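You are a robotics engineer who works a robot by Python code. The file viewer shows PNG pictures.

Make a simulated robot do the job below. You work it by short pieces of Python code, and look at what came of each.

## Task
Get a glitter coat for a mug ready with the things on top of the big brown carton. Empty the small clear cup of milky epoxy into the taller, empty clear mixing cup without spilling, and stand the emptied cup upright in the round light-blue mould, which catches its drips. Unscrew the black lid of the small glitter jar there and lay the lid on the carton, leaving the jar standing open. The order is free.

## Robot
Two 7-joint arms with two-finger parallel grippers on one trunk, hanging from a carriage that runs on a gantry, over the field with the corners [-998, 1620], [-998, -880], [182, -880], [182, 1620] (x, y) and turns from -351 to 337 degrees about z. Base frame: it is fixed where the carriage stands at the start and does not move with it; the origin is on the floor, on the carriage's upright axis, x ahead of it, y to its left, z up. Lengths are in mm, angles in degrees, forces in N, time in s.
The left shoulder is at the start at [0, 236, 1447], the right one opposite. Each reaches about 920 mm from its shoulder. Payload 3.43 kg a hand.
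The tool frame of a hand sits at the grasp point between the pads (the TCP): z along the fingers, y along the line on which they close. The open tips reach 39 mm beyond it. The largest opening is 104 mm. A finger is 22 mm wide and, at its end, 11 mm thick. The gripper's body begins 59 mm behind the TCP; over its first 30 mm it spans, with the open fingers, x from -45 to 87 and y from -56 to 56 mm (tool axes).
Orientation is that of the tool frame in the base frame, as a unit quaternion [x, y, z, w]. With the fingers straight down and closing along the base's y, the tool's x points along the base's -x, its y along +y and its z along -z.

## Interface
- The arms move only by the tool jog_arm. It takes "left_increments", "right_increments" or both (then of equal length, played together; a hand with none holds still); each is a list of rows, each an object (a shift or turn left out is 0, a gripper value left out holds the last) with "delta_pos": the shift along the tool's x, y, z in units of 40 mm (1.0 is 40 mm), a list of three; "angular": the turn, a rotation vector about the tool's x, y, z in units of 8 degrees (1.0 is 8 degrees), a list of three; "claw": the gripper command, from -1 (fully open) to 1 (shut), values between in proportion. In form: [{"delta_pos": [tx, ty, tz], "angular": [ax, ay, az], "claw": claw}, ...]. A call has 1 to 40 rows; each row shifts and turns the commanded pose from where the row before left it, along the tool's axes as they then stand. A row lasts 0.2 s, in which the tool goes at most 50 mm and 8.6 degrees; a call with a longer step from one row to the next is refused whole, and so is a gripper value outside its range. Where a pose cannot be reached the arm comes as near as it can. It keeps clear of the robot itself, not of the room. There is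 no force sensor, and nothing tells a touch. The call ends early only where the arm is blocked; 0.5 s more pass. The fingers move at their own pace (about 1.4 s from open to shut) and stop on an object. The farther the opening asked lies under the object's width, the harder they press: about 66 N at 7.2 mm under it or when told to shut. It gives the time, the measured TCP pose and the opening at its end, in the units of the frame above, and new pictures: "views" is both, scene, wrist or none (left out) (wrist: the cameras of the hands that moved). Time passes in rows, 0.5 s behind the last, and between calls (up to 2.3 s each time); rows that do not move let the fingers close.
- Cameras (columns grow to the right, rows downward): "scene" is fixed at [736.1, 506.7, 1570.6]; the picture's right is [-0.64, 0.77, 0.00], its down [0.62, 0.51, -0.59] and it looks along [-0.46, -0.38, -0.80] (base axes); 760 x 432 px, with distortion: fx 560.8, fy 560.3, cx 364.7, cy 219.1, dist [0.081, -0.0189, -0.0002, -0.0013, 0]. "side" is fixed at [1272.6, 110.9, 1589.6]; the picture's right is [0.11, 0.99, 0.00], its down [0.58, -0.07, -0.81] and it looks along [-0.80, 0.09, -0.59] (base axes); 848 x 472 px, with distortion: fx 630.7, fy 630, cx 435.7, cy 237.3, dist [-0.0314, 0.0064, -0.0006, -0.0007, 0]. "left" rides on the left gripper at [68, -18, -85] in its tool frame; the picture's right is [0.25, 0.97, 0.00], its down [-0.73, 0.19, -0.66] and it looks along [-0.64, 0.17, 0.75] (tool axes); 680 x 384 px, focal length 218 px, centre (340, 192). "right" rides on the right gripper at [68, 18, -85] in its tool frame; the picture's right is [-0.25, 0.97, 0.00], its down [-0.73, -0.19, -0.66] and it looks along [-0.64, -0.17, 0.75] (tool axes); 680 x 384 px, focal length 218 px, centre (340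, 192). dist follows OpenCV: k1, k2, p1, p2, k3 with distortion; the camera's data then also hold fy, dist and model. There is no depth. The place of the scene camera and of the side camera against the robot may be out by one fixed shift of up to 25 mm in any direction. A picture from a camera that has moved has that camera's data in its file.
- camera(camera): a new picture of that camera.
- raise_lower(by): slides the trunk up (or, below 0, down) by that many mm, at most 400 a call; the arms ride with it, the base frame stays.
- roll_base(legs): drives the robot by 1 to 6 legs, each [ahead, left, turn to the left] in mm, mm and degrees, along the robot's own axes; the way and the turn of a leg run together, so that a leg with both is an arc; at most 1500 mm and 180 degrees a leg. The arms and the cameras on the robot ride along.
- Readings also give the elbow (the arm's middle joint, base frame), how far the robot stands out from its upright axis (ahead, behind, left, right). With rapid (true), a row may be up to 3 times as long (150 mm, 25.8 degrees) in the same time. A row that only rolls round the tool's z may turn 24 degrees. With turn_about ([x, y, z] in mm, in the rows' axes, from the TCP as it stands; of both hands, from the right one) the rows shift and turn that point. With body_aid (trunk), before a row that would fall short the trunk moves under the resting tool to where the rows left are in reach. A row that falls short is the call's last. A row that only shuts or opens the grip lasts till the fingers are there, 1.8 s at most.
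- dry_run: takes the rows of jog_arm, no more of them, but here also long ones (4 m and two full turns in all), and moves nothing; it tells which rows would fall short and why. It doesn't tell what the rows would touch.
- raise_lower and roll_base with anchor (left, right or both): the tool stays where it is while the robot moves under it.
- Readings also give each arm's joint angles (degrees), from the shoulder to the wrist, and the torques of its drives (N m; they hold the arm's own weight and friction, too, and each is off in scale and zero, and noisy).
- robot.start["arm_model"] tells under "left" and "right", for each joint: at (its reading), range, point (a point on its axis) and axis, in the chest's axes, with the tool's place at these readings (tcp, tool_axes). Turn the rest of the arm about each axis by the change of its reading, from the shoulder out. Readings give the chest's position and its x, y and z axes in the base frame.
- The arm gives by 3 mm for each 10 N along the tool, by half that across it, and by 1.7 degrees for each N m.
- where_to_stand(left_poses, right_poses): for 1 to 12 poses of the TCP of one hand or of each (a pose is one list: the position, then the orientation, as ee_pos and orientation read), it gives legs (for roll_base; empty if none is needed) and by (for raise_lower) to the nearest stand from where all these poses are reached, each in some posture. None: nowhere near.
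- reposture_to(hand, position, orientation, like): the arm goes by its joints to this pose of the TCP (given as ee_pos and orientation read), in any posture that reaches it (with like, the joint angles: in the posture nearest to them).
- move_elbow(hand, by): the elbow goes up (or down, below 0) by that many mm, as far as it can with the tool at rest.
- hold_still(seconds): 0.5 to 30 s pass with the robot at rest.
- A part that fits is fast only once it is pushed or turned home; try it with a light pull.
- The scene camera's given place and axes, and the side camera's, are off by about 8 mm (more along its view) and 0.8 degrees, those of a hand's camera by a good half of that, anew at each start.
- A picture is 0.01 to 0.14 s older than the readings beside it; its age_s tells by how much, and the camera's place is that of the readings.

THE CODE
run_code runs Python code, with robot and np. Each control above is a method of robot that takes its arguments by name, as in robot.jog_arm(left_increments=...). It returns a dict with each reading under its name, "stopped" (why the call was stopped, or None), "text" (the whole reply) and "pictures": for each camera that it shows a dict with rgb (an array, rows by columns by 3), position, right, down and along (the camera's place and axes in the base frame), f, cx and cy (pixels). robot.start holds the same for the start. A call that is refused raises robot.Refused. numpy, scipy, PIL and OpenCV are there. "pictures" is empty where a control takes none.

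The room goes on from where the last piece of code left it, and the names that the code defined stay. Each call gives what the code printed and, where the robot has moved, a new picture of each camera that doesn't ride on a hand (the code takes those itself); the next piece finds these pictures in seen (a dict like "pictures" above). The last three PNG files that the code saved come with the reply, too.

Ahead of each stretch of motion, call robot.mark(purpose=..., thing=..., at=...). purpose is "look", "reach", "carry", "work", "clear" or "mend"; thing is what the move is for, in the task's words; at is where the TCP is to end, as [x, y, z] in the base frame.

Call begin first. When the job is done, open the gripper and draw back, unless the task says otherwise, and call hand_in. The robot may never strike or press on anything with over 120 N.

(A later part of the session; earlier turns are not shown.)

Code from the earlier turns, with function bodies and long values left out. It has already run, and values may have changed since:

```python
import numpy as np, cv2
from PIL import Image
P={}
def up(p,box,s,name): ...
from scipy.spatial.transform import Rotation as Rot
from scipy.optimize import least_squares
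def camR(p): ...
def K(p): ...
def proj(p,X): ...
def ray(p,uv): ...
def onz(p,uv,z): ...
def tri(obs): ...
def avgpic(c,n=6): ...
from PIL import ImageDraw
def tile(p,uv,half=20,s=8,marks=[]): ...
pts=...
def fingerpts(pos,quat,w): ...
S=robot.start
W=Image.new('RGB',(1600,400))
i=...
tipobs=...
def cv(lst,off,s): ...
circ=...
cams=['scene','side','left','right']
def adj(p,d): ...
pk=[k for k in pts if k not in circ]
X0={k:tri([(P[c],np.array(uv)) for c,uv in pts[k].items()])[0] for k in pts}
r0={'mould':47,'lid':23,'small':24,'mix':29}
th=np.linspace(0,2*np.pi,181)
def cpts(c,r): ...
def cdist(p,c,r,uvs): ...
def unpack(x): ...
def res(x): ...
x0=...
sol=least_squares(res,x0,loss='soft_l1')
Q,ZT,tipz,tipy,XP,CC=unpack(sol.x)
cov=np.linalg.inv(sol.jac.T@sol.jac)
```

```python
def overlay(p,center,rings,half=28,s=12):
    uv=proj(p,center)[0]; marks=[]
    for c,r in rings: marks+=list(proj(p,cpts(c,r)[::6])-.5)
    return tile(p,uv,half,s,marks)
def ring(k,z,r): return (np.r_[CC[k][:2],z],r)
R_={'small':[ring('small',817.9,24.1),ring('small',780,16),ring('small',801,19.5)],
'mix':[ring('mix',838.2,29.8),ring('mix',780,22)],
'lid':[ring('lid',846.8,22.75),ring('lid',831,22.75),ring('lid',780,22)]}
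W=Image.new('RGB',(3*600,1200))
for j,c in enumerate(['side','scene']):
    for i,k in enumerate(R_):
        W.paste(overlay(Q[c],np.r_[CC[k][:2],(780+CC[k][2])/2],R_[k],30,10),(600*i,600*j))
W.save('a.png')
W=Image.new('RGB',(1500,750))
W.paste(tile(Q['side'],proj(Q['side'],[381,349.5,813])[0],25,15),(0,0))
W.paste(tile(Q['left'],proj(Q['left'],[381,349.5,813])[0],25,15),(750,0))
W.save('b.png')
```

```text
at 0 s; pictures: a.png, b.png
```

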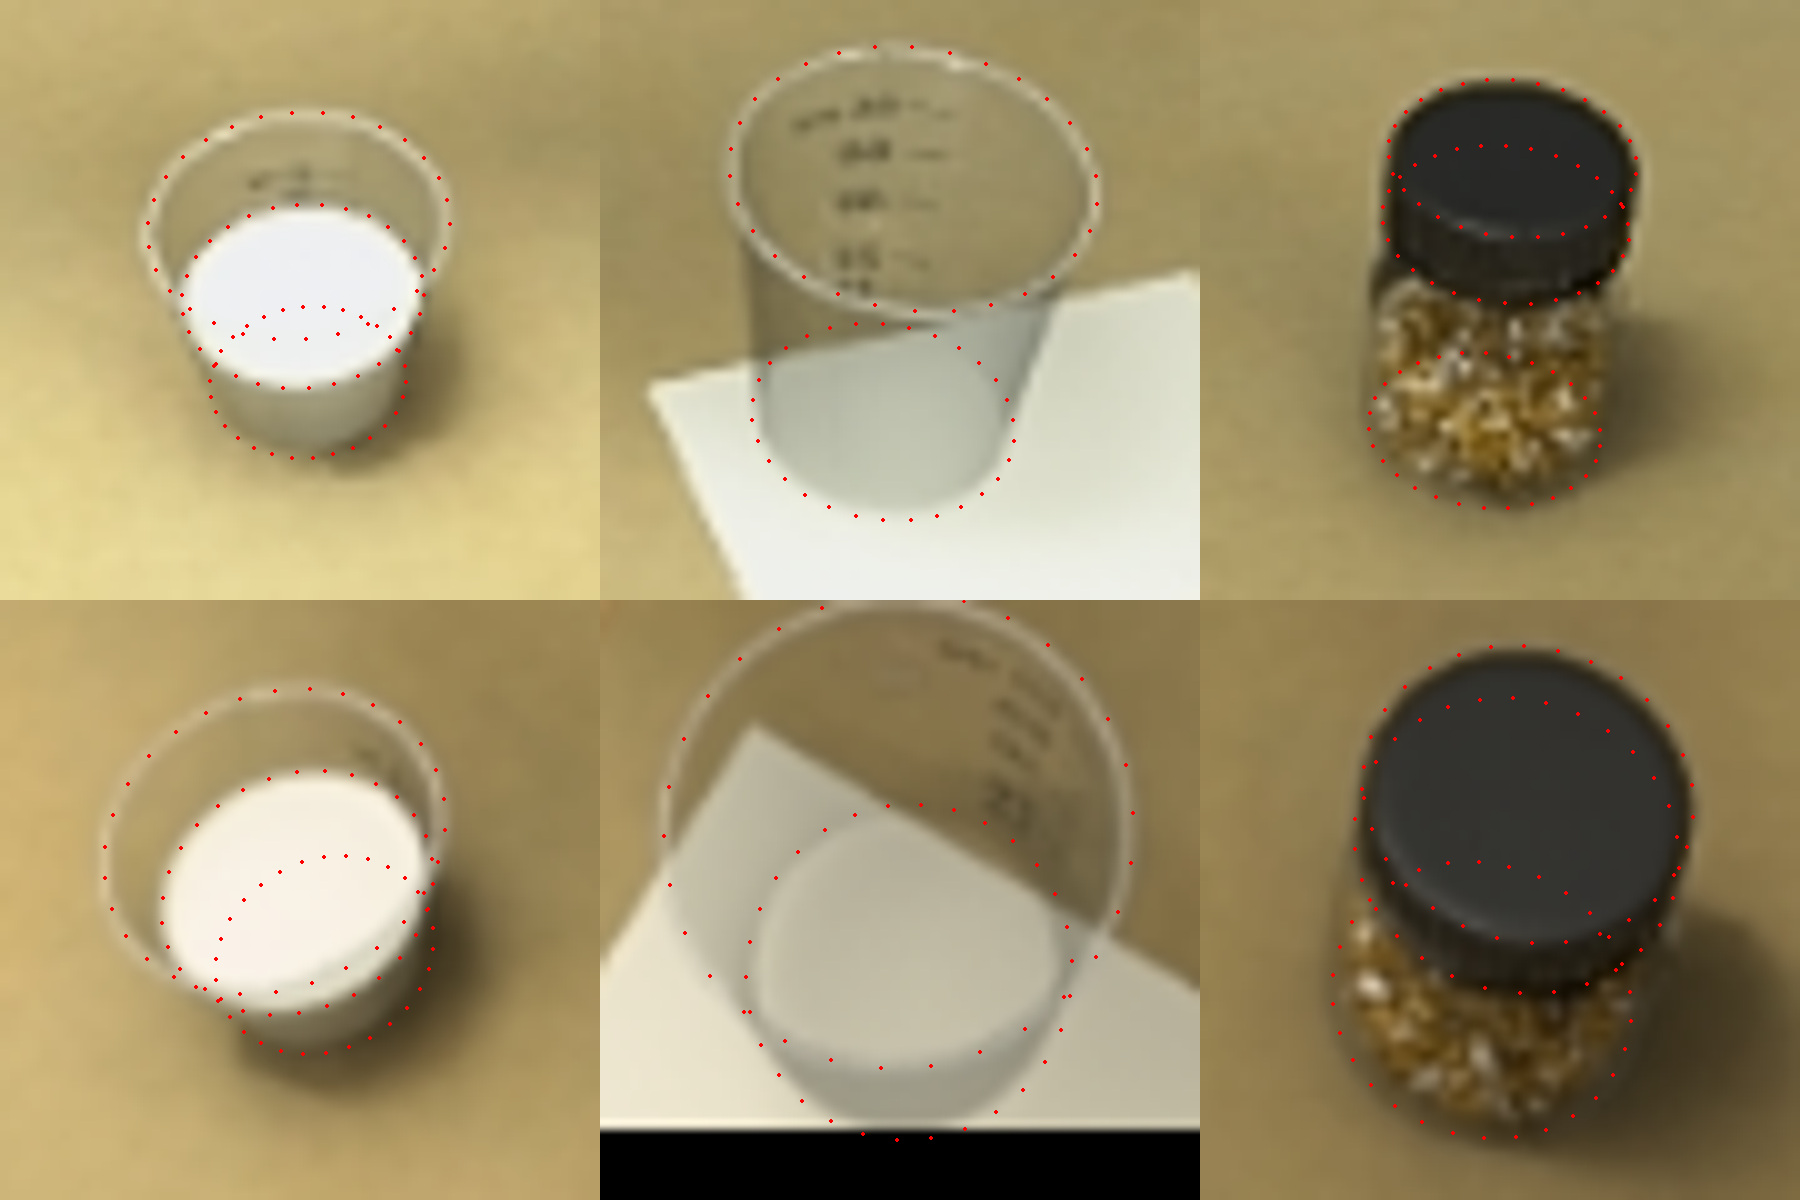

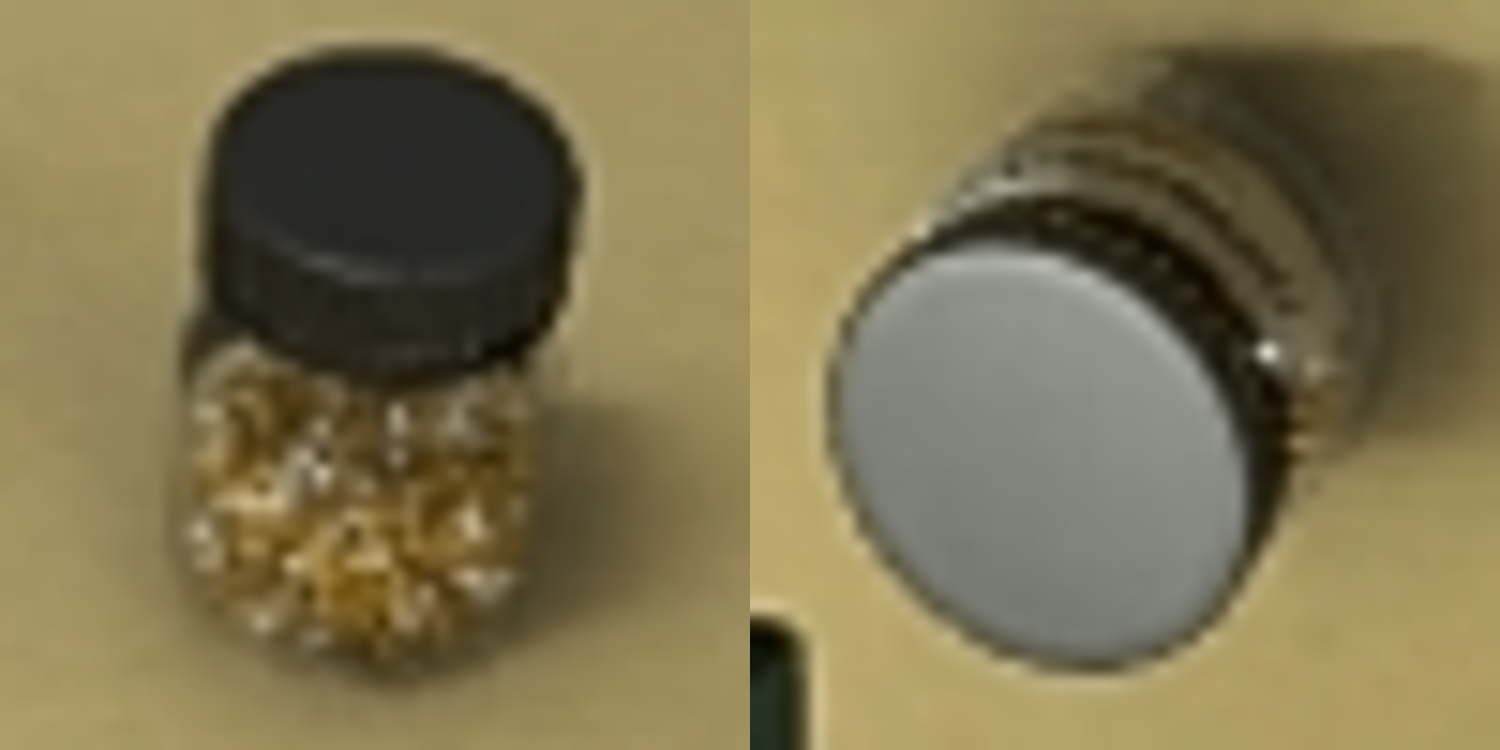

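```python
AM=S['arm_model']
def fk(h,q,full=False):
    m=AM[h]; R=np.eye(3); t=np.zeros(3); ax=[];pt=[]
    for i in range(7):
        a=np.array(m['axis'][i]);a=a/np.linalg.norm(a);p=np.array(m['point'][i])
        ax.append(R@a); pt.append(R@p+t)
        Ri=Rot.from_rotvec(a*np.radians(q[i]-m['at'][i])).as_matrix()
        t=R@(p-Ri@p)+t; R=R@Ri
    pos=R@np.array(m['tcp'])+t; Rt=R@np.array(m['tool_axes']).T
    return (pos,Rt,np.array(ax),np.array(pt)) if full else (pos,Rt)
for h in AM:
    p,R,ax,pt=fk(h,np.zeros(7),True); print(h,p,R,ax,pt,sep='\n')
# pad length from the hand camera
pl=Q['left']; Rl=Rot.from_quat(S['left_orientation'])
for uv in [(477,244),(446,270)]:
    d=ray(pl,uv); X=pl['position']+d*((457+53)-pl['position'][1])/d[1]; print(Rl.inv().apply(X-np.array(S['left_ee_pos'])))
up(P['side'],(160,0,400,215),5,'a.png')
up(P['scene'],(520,0,760,255),4,'b.png')
up(P['scene'],(0,0,200,170),5,'c.png')
```

```text
left
[  -0.13  235.88 -914.43]
[[-1. -0. -0.]
 [-0.  1. -0.]
 [ 0. -0. -1.]]
[[ 0.    0.    1.  ]
 [-0.   -1.    0.  ]
 [-0.   -1.   -0.  ]
 [-0.   -1.   -0.  ]
 [ 0.   -0.    1.  ]
 [ 0.   -0.87  0.5 ]
 [ 0.    0.    1.  ]]
[[   0.    235.9   102.8 ]
 [   0.    235.9     0.  ]
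 [   0.01  235.88 -161.67]
 [  37.49  235.94 -323.32]
 [  -0.08  235.88 -443.82]
 [  -0.1   235.82 -699.93]
 [  -0.08  235.89 -769.93]]
right
[  -0.01 -235.92 -914.48]
[[-1.  0. -0.]
 [ 0.  1.  0.]
 [ 0.  0. -1.]]
[[ 0.    0.   -1.  ]
 [-0.   -1.    0.  ]
 [-0.   -1.    0.  ]
 [-0.   -1.   -0.  ]
 [-0.    0.   -1.  ]
 [-0.   -0.87 -0.5 ]
 [-0.    0.   -1.  ]]
[[   0.   -235.9   102.8 ]
 [   0.   -235.9     0.  ]
 [   0.01 -235.95 -161.72]
 [  37.55 -235.86 -323.35]
 [   0.03 -235.91 -443.89]
 [   0.03 -235.96 -699.98]
 [   0.04 -235.93 -769.98]]
[ 11.04  53.   -31.74]
[ -9.49  53.   -31.29]
at 0 s; pictures: a.png, b.png, c.png
```

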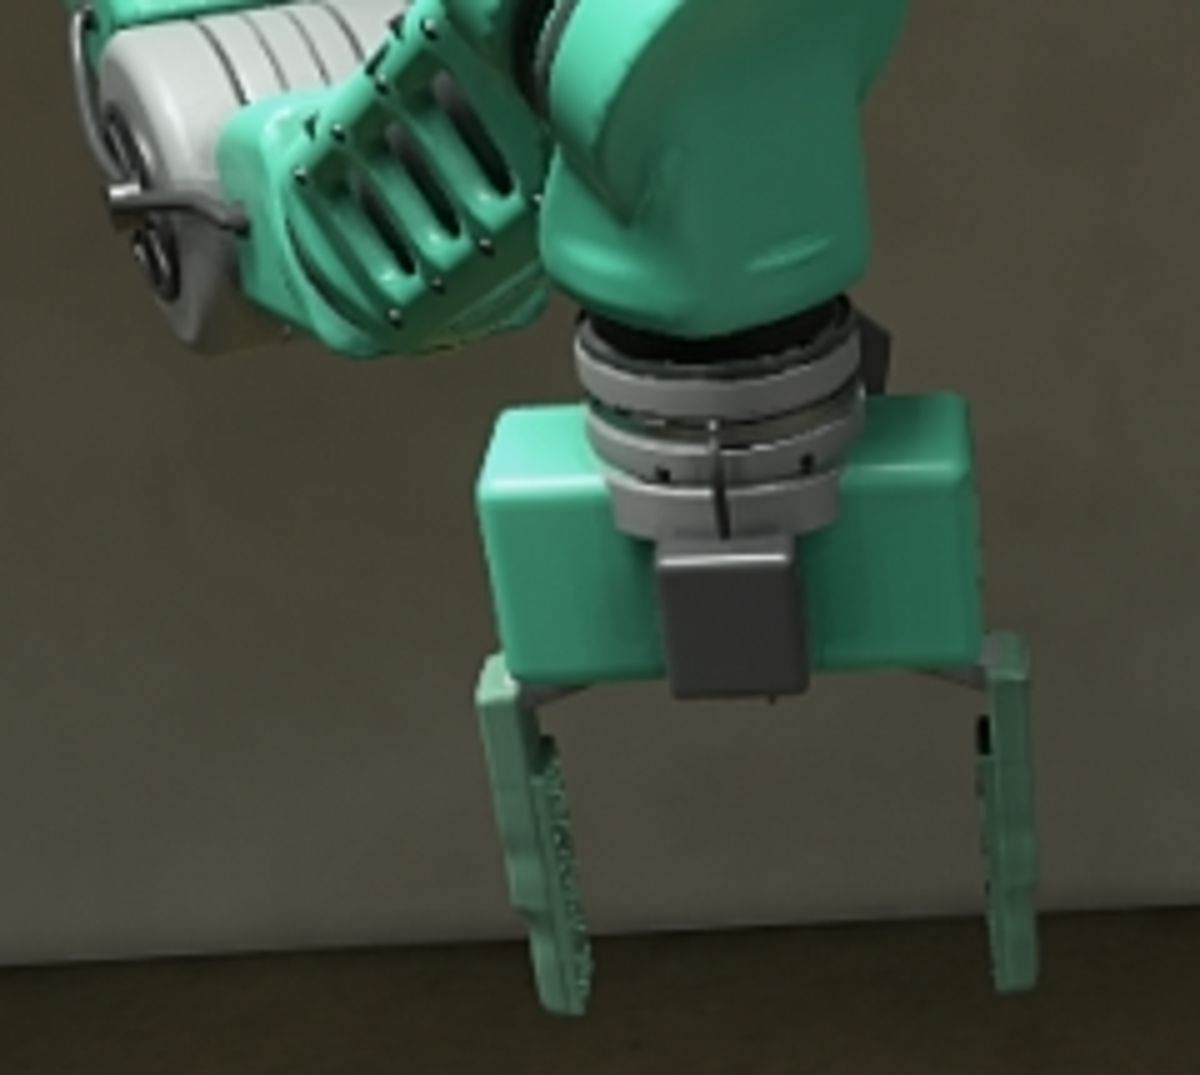

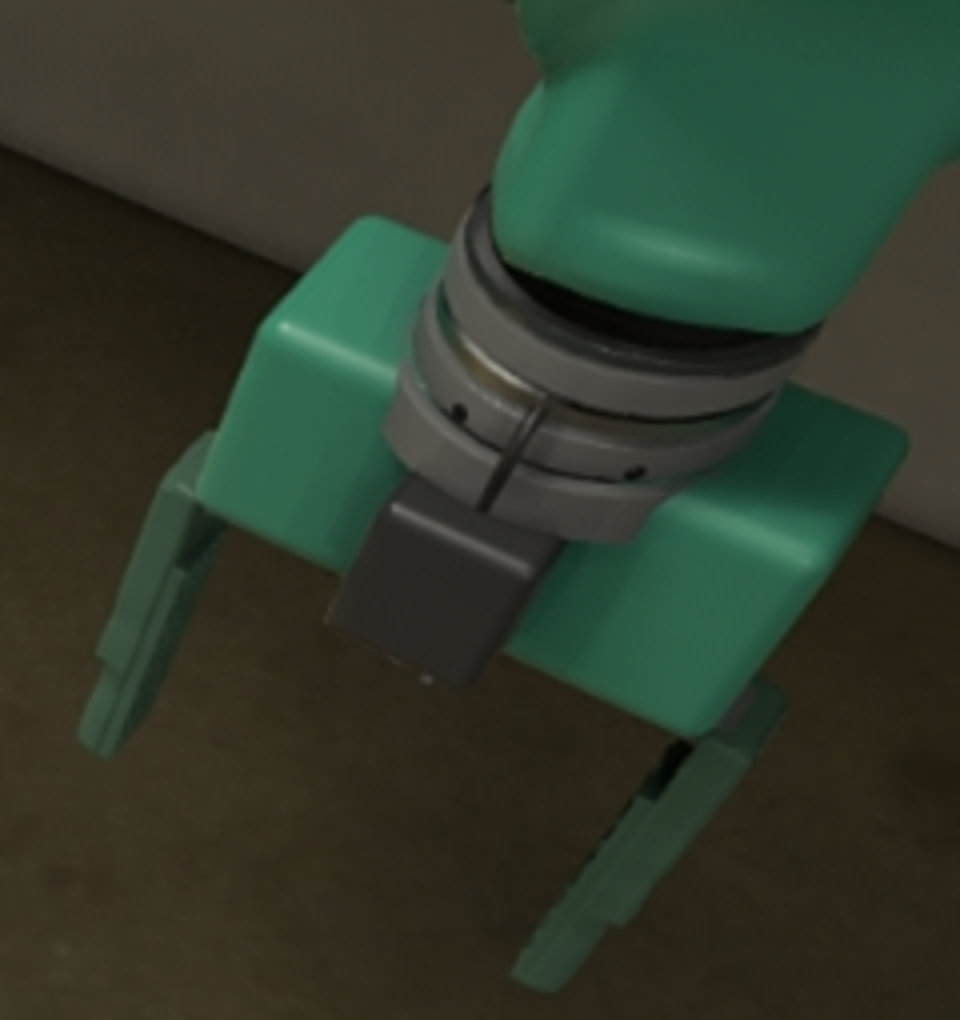

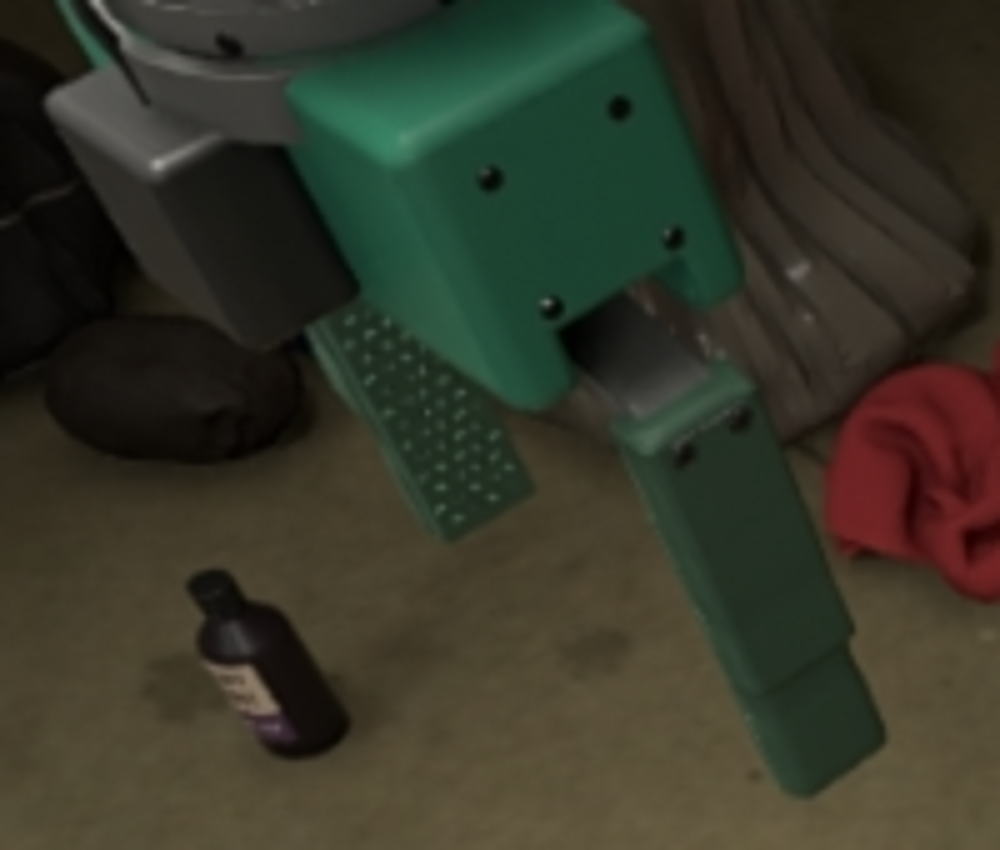

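```python
import time
RNG={h:np.array(AM[h]['range']) for h in AM}
def rodr(a,t):
    c,s=np.cos(t),np.sin(t);x,y,z=a;C=1-c
    return np.array([[c+x*x*C,x*y*C-z*s,x*z*C+y*s],[y*x*C+z*s,c+y*y*C,y*z*C-x*s],[z*x*C-y*s,z*y*C+x*s,c+z*z*C]])
_M={h:(np.array([np.array(a)/np.linalg.norm(a) for a in AM[h]['axis']]),np.array(AM[h]['point']),np.array(AM[h]['at']),np.array(AM[h]['tcp']),Rot.from_matrix(np.array(AM[h]['tool_axes']).T).as_matrix()) for h in AM}
def fk(h,q,full=False):
    A,Pn,at,tcp,T=_M[h]; R=np.eye(3); t=np.zeros(3); ax=np.zeros((7,3));pt=np.zeros((7,3)); dq=np.radians(q-at)
    for i in range(7):
        ax[i]=R@A[i]; pt[i]=R@Pn[i]+t
        R=R@rodr(A[i],dq[i]); t=pt[i]-R@Pn[i]
    return (R@tcp+t,R@T,ax,pt) if full else (R@tcp+t,R@T)
def ori(psi,a,camup=False,roll=0):
    ps,a=np.radians(psi),np.radians(a); f=np.array([np.cos(ps),np.sin(ps),0]);u=np.array([0,0,1.])
    z=f*np.cos(a)-u*np.sin(a); x=(f*np.sin(a)+u*np.cos(a))*(1 if camup else -1)
    return np.c_[x,np.cross(z,x),z]@rodr([0,0,1],np.radians(roll))
# closed-form IK with the forearm pitch as the free parameter
def ik_all(h,p,R,branch=1,phis=np.arange(-10,150,3.)):
    sy=235.9 if h=='left' else -235.9
    w=p-R[:,2]*214.5-np.array([0,sy,0]); rho=np.hypot(w[0],w[1]); yaw=np.arctan2(w[1],w[0])
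    out=[]
    L1=161.7;L2=np.hypot(37.5,161.65);o2=np.arctan2(37.5,161.65)
    for ph in phis:
        f=np.radians(ph)
        # forearm vector in arm plane (forward, down)
        fx=376.6*np.sin(f)-37.5*np.cos(f); fz=376.6*np.cos(f)+37.5*np.sin(f)
        ex,ez=rho-fx,-w[2]-fz; d2=ex*ex+ez*ez
        c=(d2-L1*L1-L2*L2)/(2*L1*L2)
        if abs(c)>1: continue
        for sg in(1,-1):
            b=sg*np.arccos(c); q2=np.arctan2(ex,ez)-np.arctan2(L2*np.sin(b),L1+L2*np.cos(b)); q3=b-o2; q4=f-q2-q3
            Rf=rodr([0,0,1],yaw)@rodr([0,-1,0],f); s=1 if h=='left' else -1
            M=Rf.T@R@np.diag([-1,1,-1.])
            cb=M[2,2]; c6=(cb-.25)/.75
            if abs(c6)>1: continue
            q6=branch*np.arccos(c6); R6=rodr([0,-.866025,.5*s],q6)
            al=np.arctan2(M[1,2],M[0,2])-np.arctan2(R6[1,2],R6[0,2])
            N=R6.T@rodr([0,0,1],-al)@M; ga=np.arctan2(N[1,0],N[0,0])
            q=np.degrees([s*yaw,q2,q3,q4,s*al,q6,s*ga]); q=(q+180)%360-180
            out.append(q)
    return np.array(out).reshape(-1,7)
def margin(h,q,n=7): return np.minimum(q[...,:n]-RNG[h][:n,0],RNG[h][:n,1]-q[...,:n]).min(-1)
def best(h,p,R,branch=1,n=7):
    qs=ik_all(h,p,R,branch)
    if not len(qs): return -99,None
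    m=margin(h,qs,n); i=m.argmax(); return m[i],qs[i]
for h in AM:
    q=np.array(AM[h]['at']); p,R=fk(h,q); print(ik_all(h,p,R,1,[q[1]+q[2]+q[3]]))
# map: right arm, fingertips point at radial 600, dz; margin over pitch sweep
for camup in(False,True):
  for dz in(-600,-450,-300):
    print('camup',camup,'dz',dz,'pitch',list(range(20,171,15)))
    for psi in range(-180,180,30):
        row=[]
        for a in range(20,171,15):
            R=ori(psi,a,camup); p=np.array([600,-236,dz])-R[:,2]*27
            row.append(int(best('right',p,R)[0]))
        print('%5d'%psi,' '.join('%4d'%v for v in row))
```

```text
[[  36.2   -41.58   78.97   78.31  113.33  155.68   77.13]
 [  36.2    51.99 -105.09  168.8   113.33  155.68   77.13]]
[[-26.51  49.29  -5.69  73.92 107.95 161.59 134.46]
 [-26.51  56.75 -20.43  81.19 107.95 161.59 134.46]]
camup False dz -600 pitch [20, 35, 50, 65, 80, 95, 110, 125, 140, 155, 170]
 -180  -99  -99  -99  -99  -99    8    4   -2   -8   46    1
 -150  -99  -99  -99  -99  -99    6   -7    2   25   36   21
 -120  -99  -99  -99  -99  -99    4  -10    3   18  -99  -99
  -90  -99  -99  -99  -99   16    3  -99  -99  -99  -99  -99
  -60  -99   21   32   29   17  -99  -99  -99  -99  -99  -99
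  -30   31   40   32   18    5  -99  -99  -99  -99  -99  -99
    0   45   -9   -3    2    7  -99  -99  -99  -99  -99  -99
   30   31   33    9  -10    1  -99  -99  -99  -99  -99  -99
   60  -99   21    8   -6    0  -99  -99  -99  -99  -99  -99
   90  -99  -99  -99  -99   -3   13  -99  -99  -99  -99  -99
  120  -99  -99  -99  -99  -99   13   27   27   25  -99  -99
  150  -99  -99  -99  -99  -99   11   17   27   40   36   24
camup False dz -450 pitch [20, 35, 50, 65, 80, 95, 110, 125, 140, 155, 170]
 -180  -99  -99  -99  -99   29   23   15    7   -1   -8   44
 -150  -99  -99  -99  -99   33   21    6   -7   10   31   51
 -120  -99  -99  -99   22   36   21    2   -5    9   22   36
  -90  -99   14   32   36   36   20    5   -9   -3  -99  -99
  -60   41   47   38   29   22   13    6  -99  -99  -99  -99
  -30   53   34   20    9    0    5  -99  -99  -99  -99  -99
    0    1   -2    5   12   22   27  -99  -99  -99  -99  -99
   30   39   17    0    0   17   29  -99  -99  -99  -99  -99
   60   27   13    0   -2   15   31   31  -99  -99  -99  -99
   90  -99   -1  -10    1   16   30   43   36   23  -99  -99
  120  -99  -99  -99    6   19   29   39   48   49   43   38
  150  -99  -99  -99  -99   23   27   28   31   39   53   51
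camup False dz -300 pitch [20, 35, 50, 65, 80, 95, 110, 125, 140, 155, 170]
 -180  -99  -99  -99  -99   12   30   31   19    8   -1   -8
 -150  -99  -99  -99    9   15   30   21    2   -2   15   38
 -120  -99  -99   12   12   17   26   19   -2    1   16   32
  -90   23   23   24   23   24   22   18    8   -9   -2    5
  -60   39   29   21   15   10    4    0    1  -99  -99  -99
  -30   30   15    4    9   18   19    8  -99  -99  -99  -99
    0   -3    5   15   27   30   17   10  -99  -99  -99  -99
   30   22    3   -5   16   26   19    8  -99  -99  -99  -99
   60   22    6   -8   12   25   22   16   10  -99  -99  -99
   90    0   -9    1   16   24   22   24   24   25   23   20
  120  -99  -99   12   12   17   26   32   40   49   56   51
  150  -99  -99  -99    9   15   30   37   42   43   50   46
camup True dz -600 pitch [20, 35, 50, 65, 80, 95, 110, 125, 140, 155, 170]
 -180  -99  -99  -99  -99  -99    8    4   -2   -8   46   31
 -150  -99  -99  -99  -99  -99    6   -7    2   25   36   24
 -120  -99  -99  -99  -99  -99    4  -10    3   18  -99  -99
  -90  -99  -99  -99  -99   16    3  -99  -99  -99  -99  -99
  -60  -99   21   32   29   17  -99  -99  -99  -99  -99  -99
  -30   31   40   32   20   12  -99  -99  -99  -99  -99  -99
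    0   -2   -9   -3    2    7  -99  -99  -99  -99  -99  -99
   30   31   33    9  -10    1  -99  -99  -99  -99  -99  -99
   60  -99   21    8   -6    0  -99  -99  -99  -99  -99  -99
   90  -99  -99  -99  -99   -3   13  -99  -99  -99  -99  -99
  120  -99  -99  -99  -99  -99   13   27   27   25  -99  -99
  150  -99  -99  -99  -99  -99    3   13   27   40   36   24
camup True dz -450 pitch [20, 35, 50, 65, 80, 95, 110, 125, 140, 155, 170]
 -180  -99  -99  -99  -99   29   23   15    7   -1   -8   44
 -150  -99  -99  -99  -99   33   21    6   -7   10   31   51
 -120  -99  -99  -99   22   36   21    2   -5    9   22   36
  -90  -99   14   32   36   36   20    5   -9   -3  -99  -99
  -60   41   50   53   41   33   23   11  -99  -99  -99  -99
  -30   53   44   33   29   26   24  -99  -99  -99  -99  -99
    0   -6   -2    5   12   22   27  -99  -99  -99  -99  -99
   30   39   17    0    0   17   29  -99  -99  -99  -99  -99
   60   27   13    0   -2   15   31   31  -99  -99  -99  -99
   90  -99   -1  -10    1   16   30   43   36   23  -99  -99
  120  -99  -99  -99    3   10   18   26   36   42   43   38
  150  -99  -99  -99  -99    7    1    5   15   29   47   51
camup True dz -300 pitch [20, 35, 50, 65, 80, 95, 110, 125, 140, 155, 170]
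 -180  -99  -99  -99  -99   12   30   31   19    8   -1   -8
 -150  -99  -99  -99    9   15   30   21    2   -2   15   38
 -120  -99  -99   12   12   17   26   19   -2    1   16   32
  -90   23   23   24   23   24   22   18    8   -9   -2    5
  -60   54   50   42   35   30   22   16   10  -99  -99  -99
  -30   49   45   42   40   32   19    8  -99  -99  -99  -99
    0   -3    5   15   27   30   17   10  -99  -99  -99  -99
   30   22    3   -5   16   26   19    8  -99  -99  -99  -99
   60   22    6   -8   12   25   22   16   10  -99  -99  -99
   90    0   -9    1   16   24   22   24   24   25   23   20
  120  -99  -99    4    0    0    7   14   19   28   35   44
  150  -99  -99  -99    9   15   18   15    1   11   26   42
at 0 s; pictures: none, as the robot has not moved
```

```python
for camup in(False,True):
  for dz in(-520,-420,-320):
    print('camup',camup,'dz',dz,'pitch',list(range(15,171,15)))
    for psi in range(-120,151,30):
        row=[]
        for a in range(15,171,15):
            R=ori(psi,a,camup); p=np.array([560,-236,dz])-R[:,2]*27
            m,q=best('right',p,R,-1)
            row.append('%3d(%4d,%4d)'%(m,q[4],q[6]) if q is not None else ' '*14)
        print('%5d'%psi,' '.join(row))
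```

```text
30  46(  86, -62)  45(  65, -37)  53(  53, -19)  58(  48,  -5)  48(  46,   6)  38(  44,  14)  25(  45,  24)  19(  42,  29)                                             
   60  46( 106, -64)  56(  90, -52)  52(  76, -42)  49(  66, -29)  43(  54, -22)  38(  44, -15)  28(  37,  -6)  21(  28,  -1)                                             
   90  18( 114, -69)  31( 104, -59)  34(  90, -53)  34(  76, -50)  35(  61, -47)  38(  44, -45)  35(  30, -40)  34(  16, -36)  34(   2, -32)  31(  -9, -25)  18( -18, -14)
  120                                               21(  76, -73)  28(  63, -72)  38(  44, -75)  43(  27, -75)  49(   9, -74)  52( -10, -71)  56( -28, -64)  46( -45, -53)
  150                                               19(  68, -97)  25(  60, -98)  38(  44,-105)  48(  30,-109)  58(  12,-113)  53(  -6,-112)  45( -28,-104)  46( -55, -86)
camup False dz -320 pitch [15, 30, 45, 60, 75, 90, 105, 120, 135, 150, 165]
 -120                                 0(  31,-167)   1(  41,-170)   0(  60,-166)   5(  44, 164)  10(  57, 161)  18(  68, 153)  23(  81, 148)  33(  93, 137)  42( 107, 128)
  -90  16( -15, 153)  20(  -3, 151)  22(   9, 149)  25(  21, 146)  25(  36, 144)  23(  51, 141)  25(  68, 141)  25(  83, 139)  22( 101, 140)  21( 115, 139)  20( 128, 136)
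  -60  55( -41, 113)  52( -22, 107)  43(  -2, 106)  37(  15, 107)  29(  36, 111)  23(  51, 111)  17(  72, 118)   7(  92, 125)   0( 101, 120)                              
  -30  47( -42,  78)  44( -20,  69)  50(   0,  66)  47(  20,  70)  34(  38,  77)  23(  51,  81)  12(  70,  92)   0(  81,  95)                                             
    0  36(   8,   8)  36(  16,  16)  45(  25,  25)  51(  36,  36)  33(  44,  44)  23(  51,  51)   7(  67,  67)  -2(  67,  67)                                             
   30  47(  78, -43)  44(  64, -24)  50(  57,  -8)  47(  56,   6)  34(  55,  16)  23(  51,  21)  12(  55,  33)   0(  54,  39)                                             
   60  55( 107, -47)  52(  95, -34)  43(  85, -23)  37(  73, -18)  29(  64, -10)  23(  51,  -8)  17(  46,   0)   7(  41,   9)   0(  31,  12)                              
   90  20( 128, -43)  21( 115, -40)  22( 101, -39)  25(  83, -40)  25(  68, -38)  23(  51, -38)  25(  36, -35)  25(  21, -33)  22(   9, -30)  21(  -3, -28)  20( -15, -23)
  120                                 0( 101, -59)   7(  92, -54)  17(  72, -61)  23(  51, -68)  29(  36, -68)  37(  15, -72)  43(  -2, -73)  52( -22, -72)  55( -41, -66)
  150                                                0(  81, -84)  12(  70, -87)  23(  51, -98)  34(  38,-102)  47(  20,-109)  50(   0,-113)  44( -20,-110)  47( -42,-101)
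camup True dz -520 pitch [15, 30, 45, 60, 75, 90, 105, 120, 135, 150, 165]
 -120                                               20(  15,  -9)  35(  26, -16)  47(  36, -23)  51(  46, -33)  49(  57, -45)  49(  72, -55)  42(  88, -70)  37( 106, -81)
  -90                                32(  -5, -31)  41(   7, -40)  42(  20, -47)  47(  36, -53)  42(  50, -60)  41(  66, -65)  32(  79, -74)                              
  -60  37( -49, -41)  42( -34, -55)  49( -16, -68)  49(   0, -76)  51(  18, -81)  47(  36, -83)  35(  51, -86)  20(  60, -93)                                             
  -30  48( -73, -63)  46( -43, -91)  52( -15,-109)  56(   4,-115)  50(  22,-115)  47(  36,-113)  30(  47,-112)                                                            
    0  -9(-172,   7)  -1(   6,-173)   6(  14,-165)  13(  21,-158)  22(  30,-149)  28(  36,-143)  27(  41,-138)                                                            
   30  48( 101,  92)  46(  72, 119)  31(  52, 140)  16(  39, 152)   5(  31, 166)  -1(  36,-173)   5(  33,-166)                                                            
   60  37( 106,  98)  42(  88, 109)  47(  72, 124)  38(  56, 131)  28(  42, 141)  19(  32, 152)  11(  22, 160)   3(  11, 168)                                             
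   90                                32(  79, 105)  41(  66, 114)  42(  50, 119)  45(  36, 126)  39(  20, 132)  32(   7, 139)  23(  -5, 148)                              
  120                                               20(  60,  86)  35(  51,  93)  47(  36,  96)  51(  18,  98)  49(   0, 103)  49( -16, 111)  42( -34, 124)  33( -49, 138)
  150                                                              30(  47,  67)  47(  36,  66)  50(  22,  64)  56(   4,  64)  52( -15,  70)  46( -43,  88)  48( -73, 116)
camup True dz -420 pitch [15, 30, 45, 60, 75, 90, 105, 120, 135, 150, 165]
 -120                                               21(  28,  -1)  28(  37,  -6)  38(  44, -15)  43(  54, -22)  49(  66, -29)  52(  76, -42)  56(  90, -52)  46( 106, -64)
  -90  18( -18, -14)  31(  -9, -25)  34(   2, -32)  34(  16, -36)  35(  30, -40)  38(  44, -45)  35(  61, -47)  34(  76, -50)  34(  90, -53)  31( 104, -59)  18( 114, -69)
  -60  46( -45, -53)  56( -28, -64)  52( -10, -71)  49(   9, -74)  43(  27, -75)  38(  44, -75)  28(  63, -72)  21(  76, -73)                                             
  -30  46( -55, -86)  45( -28,-104)  53(  -6,-112)  58(  12,-113)  48(  30,-109)  38(  44,-105)  25(  60, -98)  19(  68, -97)                                             
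    0  -4(   4,-176)   3(  11,-168)  12(  20,-159)  20(  28,-151)  31(  39,-140)  36(  44,-135)  21(  55,-124)                                                            
   30  46(  86, 117)  35(  66, 135)  20(  52, 151)   7(  43, 164)   1(  49,-170)  13(  51,-158)  19(  50,-151)  19(  42,-150)                                             
   60  46( 106, 115)  44(  90, 123)  37(  75, 134)  28(  62, 143)  21(  48, 149)  12(  39, 159)   6(  28, 165)  -2(  22, 174)                                             
   90  18( 114, 110)  31( 104, 120)  34(  90, 126)  34(  76, 129)  35(  61, 132)  37(  44, 134)  33(  27, 136)  30(  14, 141)  24(   1, 147)  18(  -7, 153)   6( -18, 165)
  120                                               21(  76, 106)  28(  63, 107)  38(  44, 104)  43(  27, 104)  49(   9, 105)  52( -10, 108)  56( -28, 115)  45( -45, 126)
  150                                               19(  68,  82)  25(  60,  81)  38(  44,  74)  48(  30,  70)  58(  12,  66)  53(  -6,  67)  45( -28,  75)  46( -55,  93)
camup True dz -320 pitch [15, 30, 45, 60, 75, 90, 105, 120, 135, 150, 165]
 -120                                 0(  31,  12)   7(  41,   9)  17(  46,   0)  23(  51,  -8)  29(  64, -10)  37(  73, -18)  43(  85, -23)  52(  95, -34)  55( 107, -47)
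  -90  20( -15, -23)  21(  -3, -28)  22(   9, -30)  25(  21, -33)  25(  36, -35)  23(  51, -38)  25(  68, -38)  25(  83, -40)  22( 101, -39)  21( 115, -40)  20( 128, -43)
  -60  55( -41, -66)  52( -22, -72)  43(  -2, -73)  37(  15, -72)  29(  36, -68)  23(  51, -68)  17(  72, -61)   7(  92, -54)   0( 101, -59)                              
  -30  47( -42,-101)  44( -20,-110)  50(   0,-113)  47(  20,-109)  34(  38,-102)  23(  51, -98)  12(  70, -87)   0(  81, -84)                                             
    0   0(   8,-171)   8(  16,-163)  19(  27,-152)  31(  39,-140)  33(  44,-135)  23(  51,-128)   7(  67,-112)  -2(  67,-112)                                             
   30  38(  79, 133)  23(  64, 148)   8(  54, 163)   4(  61,-167)  17(  68,-150)  17(  55,-154)  12(  55,-146)   0(  54,-140)                                             
   60  42( 107, 128)  33(  93, 137)  23(  81, 148)  18(  68, 153)  10(  57, 161)   5(  44, 164)   0(  60,-166)   1(  41,-170)   0(  31,-167)                              
   90  20( 128, 136)  21( 115, 139)  22( 101, 140)  25(  83, 139)  25(  68, 141)  23(  51, 141)  25(  36, 144)  25(  21, 146)  22(   9, 149)  20(  -3, 151)  16( -15, 153)
  120                                 0( 101, 120)   7(  92, 125)  17(  72, 118)  23(  51, 111)  29(  36, 111)  37(  15, 107)  43(  -2, 106)  52( -22, 107)  55( -41, 113)
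  150                                                0(  81,  95)  12(  70,  92)  23(  51,  81)  34(  38,  77)  47(  20,  70)  50(   0,  66)  44( -20,  69)  47( -42,  78)
at 0 s; pictures: none, as the robot has not moved
```

```python
SM=np.array([560.8,110.4]);MX=np.array([550.8,329.9]);MO=np.array([375.,197.2]);JR=np.array([381.,349.5])
def grasp_tcp(c,z,R,d=12): return np.r_[c,z]-R[:,2]*(39-d)
def evalstand(x0,y0,zc,verbose=False):
    ch=np.array([x0,y0,zc]); out={}
    def m(h,p,R,br,n=7):
        qs=ik_all(h,p-ch,R,br,np.arange(20,150,5.))
        return (-99,None) if not len(qs) else (lambda mm:(mm.max(),qs[mm.argmax()]))(margin(h,qs,n))
    def over(psis,f):
        r=[(f(ps),ps) for ps in psis]; return max(r,key=lambda t:t[0][0])
    out['grasp']=over([-60,-45,-30],lambda ps:m('right',grasp_tcp(SM,808,ori(ps,22,True)),ori(ps,22,True),-1))
    def pour(ps):
        return min([m('right',grasp_tcp(MX,875,ori(ps,a,True)),ori(ps,a,True),-1) for a in(22,60,90,120,155)],key=lambda t:t[0])
    out['pour']=over([-90,-80,-70,-60],pour)
    out['place']=over([-70,-55,-40,-25,-10],lambda ps:m('right',grasp_tcp(MO,811,ori(ps,22,True)),ori(ps,22,True),-1))
    out['hold']=over([-45,-30,-15,0,15],lambda ps:m('right',grasp_tcp(JR,808,ori(ps,15,True)),ori(ps,15,True),-1))
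    out['lid']=(m('left',np.r_[JR,873],ori(0,90),1,6),0)
    if verbose:
        for k,v in out.items(): print(k,v[1],round(v[0][0]),v[0][1])
    return min(v[0][0] for v in out.values()),[int(v[0][0]) for v in out.values()]
t0=time.time();rs=[]
for x0 in(-100,-50,0):
  for y0 in(250,330,410):
    for zc in(1200,1270,1340):
        r=evalstand(x0,y0,zc); rs.append((r[0],x0,y0,zc,r[1]))
for r in sorted(rs,reverse=True): print(r)
print(time.time()-t0)
```

```text
(np.float64(23.087285606298366), 0, 410, 1270, [51, 23, 33, 40, 31])
(np.float64(17.32594664435456), 0, 410, 1200, [50, 17, 30, 36, 20])
(np.float64(11.51771571881045), 0, 330, 1200, [54, 21, 31, 42, 11])
(-99, 0, 410, 1340, [48, -99, 41, 45, 27])
(-99, 0, 330, 1340, [50, -99, 44, 43, 31])
(-99, 0, 330, 1270, [52, -99, 37, 42, 28])
(-99, 0, 250, 1340, [44, -99, 48, 40, 31])
(-99, 0, 250, 1270, [53, -99, 43, 40, 25])
(-99, 0, 250, 1200, [50, -99, 40, 38, 10])
(-99, -50, 410, 1340, [45, -99, 45, 50, 27])
(-99, -50, 410, 1270, [53, -99, 40, 48, 31])
(-99, -50, 410, 1200, [52, -99, 36, 44, 21])
(-99, -50, 330, 1340, [39, -99, 50, 50, 27])
(-99, -50, 330, 1270, [52, -99, 45, 48, 31])
(-99, -50, 330, 1200, [54, -99, 39, 48, 20])
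(-99, -50, 250, 1340, [35, -99, 50, 47, 31])
(-99, -50, 250, 1270, [43, -99, 50, 45, 30])
(-99, -50, 250, 1200, [51, -99, 47, 44, 13])
(-99, -100, 410, 1340, [35, -99, 51, 48, 23])
(-99, -100, 410, 1270, [42, -99, 48, 49, 31])
(-99, -100, 410, 1200, [50, -99, 44, 51, 30])
(-99, -100, 330, 1340, [36, -99, 52, 48, 27])
(-99, -100, 330, 1270, [42, -99, 51, 50, 31])
(-99, -100, 330, 1200, [50, -99, 45, 53, 21])
(-99, -100, 250, 1340, [26, -99, 51, 51, 27])
(-99, -100, 250, 1270, [42, -99, 53, 52, 31])
(-99, -100, 250, 1200, [49, -99, 55, 49, 21])
1.5996062755584717
at 0 s; pictures: none, as the robot has not moved
```

```python
rs=[]
for x0 in(0,30,60):
  for y0 in(350,400,450,500):
    for zc in(1220,1250,1280,1310):
        r=evalstand(x0,y0,zc); rs.append((round(r[0]),x0,y0,zc,r[1]))
for r in sorted(rs,reverse=True)[:25]: print(r)
evalstand(30,430,1270,True)
```

```text
(28, 60, 400, 1310, [47, 27, 36, 38, 31])
(26, 30, 500, 1310, [47, 26, 36, 38, 31])
(25, 60, 500, 1310, [50, 25, 36, 36, 31])
(25, 60, 350, 1310, [48, 24, 36, 35, 31])
(25, 30, 450, 1280, [49, 24, 35, 39, 31])
(25, 0, 500, 1280, [47, 24, 39, 40, 31])
(24, 30, 400, 1280, [48, 23, 37, 40, 31])
(24, 0, 400, 1250, [52, 23, 40, 43, 25])
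(23, 60, 400, 1280, [46, 23, 37, 38, 31])
(23, 60, 350, 1280, [49, 23, 28, 35, 30])
(23, 0, 500, 1250, [53, 22, 41, 40, 31])
(23, 0, 450, 1250, [53, 23, 36, 43, 31])
(22, 60, 450, 1310, [49, 21, 33, 35, 31])
(22, 60, 400, 1250, [45, 21, 30, 38, 21])
(22, 30, 500, 1280, [47, 21, 37, 38, 31])
(22, 30, 500, 1250, [46, 21, 38, 38, 31])
(22, 30, 450, 1310, [48, 22, 38, 42, 31])
(22, 30, 400, 1250, [51, 23, 39, 41, 21])
(22, 30, 350, 1250, [53, 22, 31, 39, 21])
(22, 0, 500, 1310, [49, 21, 39, 40, 27])
(22, 0, 450, 1280, [47, 22, 39, 45, 31])
(22, 0, 450, 1220, [55, 21, 33, 41, 21])
(22, 0, 350, 1220, [55, 25, 34, 43, 21])
(21, 60, 450, 1280, [47, 20, 30, 36, 31])
(21, 0, 400, 1220, [59, 20, 40, 43, 21])
grasp -60 53 [-14.74  -8.99  27.33  66.66 -42.74 -88.04 -65.25]
pour -80 22 [ -36.48   30.14   24.72   25.14   -6.49 -142.13  -14.19]
place -70 31 [ -38.5   -29.68   34.57   80.11  -16.69 -132.89  -29.18]
hold -45 37 [ -59.85  -24.05   36.71   67.35  -27.37 -126.76  -31.31]
lid 0 31 [-42.03 -15.01  60.1   59.91 131.2  132.72 173.23]
at 0 s; pictures: none, as the robot has not moved
```

```python
def evalstand(x0,y0,zc,verbose=False):
    ch=np.array([x0,y0,zc]); out={}
    def m(h,p,R,br,n=7):
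        qs=ik_all(h,p-ch,R,br,np.arange(20,150,2.5))
        return (-99,None) if not len(qs) else (lambda mm:(mm.max(),qs[mm.argmax()]))(margin(h,qs,n))
    def over(psis,f):
        r=[(f(ps),ps) for ps in psis]; return max(r,key=lambda t:t[0][0])
    out['grasp']=over([-35],lambda ps:m('right',grasp_tcp(SM,808,ori(ps,22,True)),ori(ps,22,True),-1))
    def pour(ps):
        L=[m('right',grasp_tcp(MX,875,ori(ps,a,True)),ori(ps,a,True),-1) for a in(22,60,90,120,155)]
        if verbose: print(ps,[(round(l[0]),None if l[1] is None else l[1].round().tolist()) for l in L])
        return min(L,key=lambda t:t[0])
    out['pour']=over([-90,-80,-70,-60],pour)
    out['place']=over([-35],lambda ps:m('right',grasp_tcp(MO,811,ori(ps,22,True)),ori(ps,22,True),-1))
    out['hold']=over([-20],lambda ps:m('right',grasp_tcp(JR,808,ori(ps,15,True)),ori(ps,15,True),-1))
    out['prehold']=over([-20],lambda ps:m('right',grasp_tcp(JR,808,ori(ps,15,True),-45),ori(ps,15,True),-1))
    out['lid']=(m('left',np.r_[JR,873],ori(0,90),1,6),0)
    if verbose:
        for k,v in out.items(): print(k,v[1],round(v[0][0]),v[0][1])
    return min(v[0][0] for v in out.values()),[int(v[0][0]) for v in out.values()]
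rs=[]
for x0 in(-30,0,30,60):
  for y0 in(350,400,450,500):
    for zc in(1220,1250,1280,1310):
        r=evalstand(x0,y0,zc); rs.append((round(r[0]),x0,y0,zc,r[1]))
for r in sorted(rs,reverse=True)[:25]: print(r)
evalstand(20,420,1280,True)
```

```text
(28, 30, 400, 1310, [44, 28, 28, 36, 32, 31])
(26, 30, 400, 1280, [44, 25, 30, 37, 32, 31])
(26, 30, 350, 1280, [47, 26, 27, 39, 30, 31])
(26, 0, 400, 1280, [48, 26, 27, 37, 38, 31])
(26, 0, 400, 1250, [45, 26, 30, 38, 38, 26])
(26, -30, 450, 1220, [48, 25, 25, 29, 30, 27])
(25, 60, 350, 1310, [42, 24, 26, 34, 25, 31])
(25, 30, 450, 1280, [43, 24, 25, 26, 27, 31])
(24, 30, 350, 1250, [45, 24, 28, 39, 30, 25])
(23, 60, 350, 1280, [42, 23, 28, 34, 25, 30])
(23, -30, 500, 1220, [48, 23, 23, 30, 22, 31])
(22, 60, 400, 1280, [41, 25, 21, 36, 26, 31])
(22, 60, 400, 1250, [40, 21, 25, 35, 26, 26])
(22, 0, 500, 1250, [46, 22, 22, 30, 23, 31])
(22, 0, 450, 1250, [46, 25, 22, 27, 29, 31])
(22, 0, 450, 1220, [42, 21, 25, 29, 31, 26])
(22, 0, 400, 1220, [43, 21, 27, 39, 33, 21])
(22, 0, 350, 1220, [46, 25, 30, 44, 35, 21])
(21, 60, 350, 1250, [43, 20, 30, 34, 25, 23])
(21, 30, 450, 1310, [43, 26, 21, 33, 26, 31])
(21, 30, 400, 1250, [45, 23, 21, 38, 32, 26])
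(21, 30, 400, 1220, [41, 21, 23, 33, 30, 21])
(21, 0, 500, 1280, [48, 25, 23, 28, 20, 31])
(21, 0, 350, 1250, [45, 21, 29, 43, 35, 26])
(21, -30, 500, 1250, [48, 22, 21, 28, 22, 31])
-90 [(-99, None), (27, [-27.0, 20.0, 44.0, 32.0, 24.0, -137.0, -17.0]), (36, [-15.0, 6.0, 55.0, 42.0, 46.0, -128.0, -29.0]), (40, [-3.0, 3.0, 45.0, 54.0, 73.0, -124.0, -38.0]), (44, [8.0, 12.0, 25.0, 53.0, 106.0, -120.0, -53.0])]
-80 [(24, [-37.0, 40.0, 10.0, 27.0, -7.0, -140.0, -13.0]), (31, [-27.0, 14.0, 45.0, 38.0, 19.0, -133.0, -30.0]), (36, [-15.0, 6.0, 55.0, 42.0, 46.0, -128.0, -39.0]), (36, [-3.0, 8.0, 46.0, 46.0, 76.0, -128.0, -45.0]), (35, [7.0, 20.0, 27.0, 37.0, 110.0, -129.0, -55.0])]
-70 [(32, [-38.0, 23.0, 25.0, 34.0, -18.0, -130.0, -29.0]), (35, [-28.0, 8.0, 46.0, 46.0, 16.0, -129.0, -42.0]), (36, [-15.0, 6.0, 55.0, 42.0, 46.0, -128.0, -49.0]), (32, [-3.0, 13.0, 46.0, 38.0, 78.0, -132.0, -52.0]), (25, [6.0, 35.0, 17.0, 27.0, 112.0, -139.0, -58.0])]
-60 [(44, [-39.0, 12.0, 27.0, 49.0, -26.0, -120.0, -43.0]), (41, [-28.0, 1.0, 54.0, 45.0, 11.0, -121.0, -55.0]), (36, [-15.0, 6.0, 55.0, 42.0, 46.0, -128.0, -59.0]), (28, [-4.0, 19.0, 44.0, 31.0, 79.0, -136.0, -59.0]), (-99, None)]
grasp -35 46 [ -8.71 -20.19  23.04  82.16 -49.81 -53.1  -91.32]
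pour -70 25 [   5.65   35.12   17.49   27.39  112.29 -138.64  -57.87]
place -35 22 [-39.52 -31.03  -4.23 117.76 -43.98 -86.62 -63.45]
hold -20 37 [-59.96 -29.13  15.24  93.89 -48.87 -92.99 -54.97]
prehold -20 36 [ -71.16  -27.77    9.81  100.46  -40.29 -108.32  -47.76]
lid 0 31 [-40.32 -12.63  54.24  63.39 131.2  132.72 171.52]
at 0 s; pictures: none, as the robot has not moved
```

```python
A0=22
Rg=ori(-35,A0,True); Pg=grasp_tcp(SM,811,Rg,12)
Ppre=Pg-Rg[:,2]*60+np.array([0,0,25.])
print(Pg,Ppre)
ch=np.array([20,380,1280.])
qs=ik_all('right',Ppre-ch,Rg,-1,np.arange(60,125,5.)); qs=qs[margin('right',qs)>5]; print(qs)
q0=np.array(S['right_joint angles'])
for q1 in qs[[len(qs)//2]]:
    p0=fk('right',q0)[0];p1=fk('right',q1)[0]
    for s in np.linspace(0,1,11):
        p,R=fk('right',q0+(q1-q0)*s); e=(p1-p0)/np.linalg.norm(p1-p0); d=(p-p0)-e*np.clip((p-p0)@e,0,np.linalg.norm(p1-p0))
        print(round(s,1),(p+[20,380,1446]).round(),R[:,2].round(2),round(np.linalg.norm(d)))
# camera housing corner as seen from the side camera
for x in(60,75,87,100):
    d=ray(Q['side'],(338,67)); X=Q['side']['position']+d*((548.1-x)-Q['side']['position'][0])/d[0]; print(x,Rot.from_quat(S['right_orientation']).inv().apply(X-S['right_ee_pos']))
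```

```text
[540.29 124.76 821.11] [494.72 156.67 868.59]
[[-22.1  -53.    77.57  55.43 -52.29 -65.5  -74.9 ]
 [-22.1  -44.81  60.02  69.79 -48.53 -67.72 -79.74]
 [-22.1  -33.4   37.49  85.9  -44.93 -70.24 -84.25]]
0.0 [ 568.  418. 1175.] [-0.  0. -1.] 0
0.1 [ 613.  305. 1164.] [ 0.27 -0.47 -0.84] 81
0.2 [ 639.  226. 1211.] [ 0.46 -0.78 -0.42] 161
0.3 [ 647.  207. 1282.] [ 0.59 -0.8   0.09] 222
0.4 [ 644.  248. 1333.] [ 0.69 -0.54  0.48] 238
0.5 [ 637.  321. 1332.] [ 0.77 -0.13  0.62] 197
0.6 [ 627.  384. 1272.] [0.85 0.24 0.46] 118
0.7 [ 612.  401. 1173.] [0.91 0.4  0.1 ] 47
0.8 [ 586.  355. 1077.] [ 0.93  0.26 -0.27] 71
0.9 [ 548.  262. 1023.] [ 0.88 -0.11 -0.47] 67
1.0 [ 495.  157. 1035.] [ 0.76 -0.53 -0.37] 0
60 [  60.     36.77 -110.93]
75 [  75.     36.07 -105.17]
87 [  87.     35.51 -100.57]
100 [100.    34.91 -95.59]
at 0 s; pictures: none, as the robot has not moved
```

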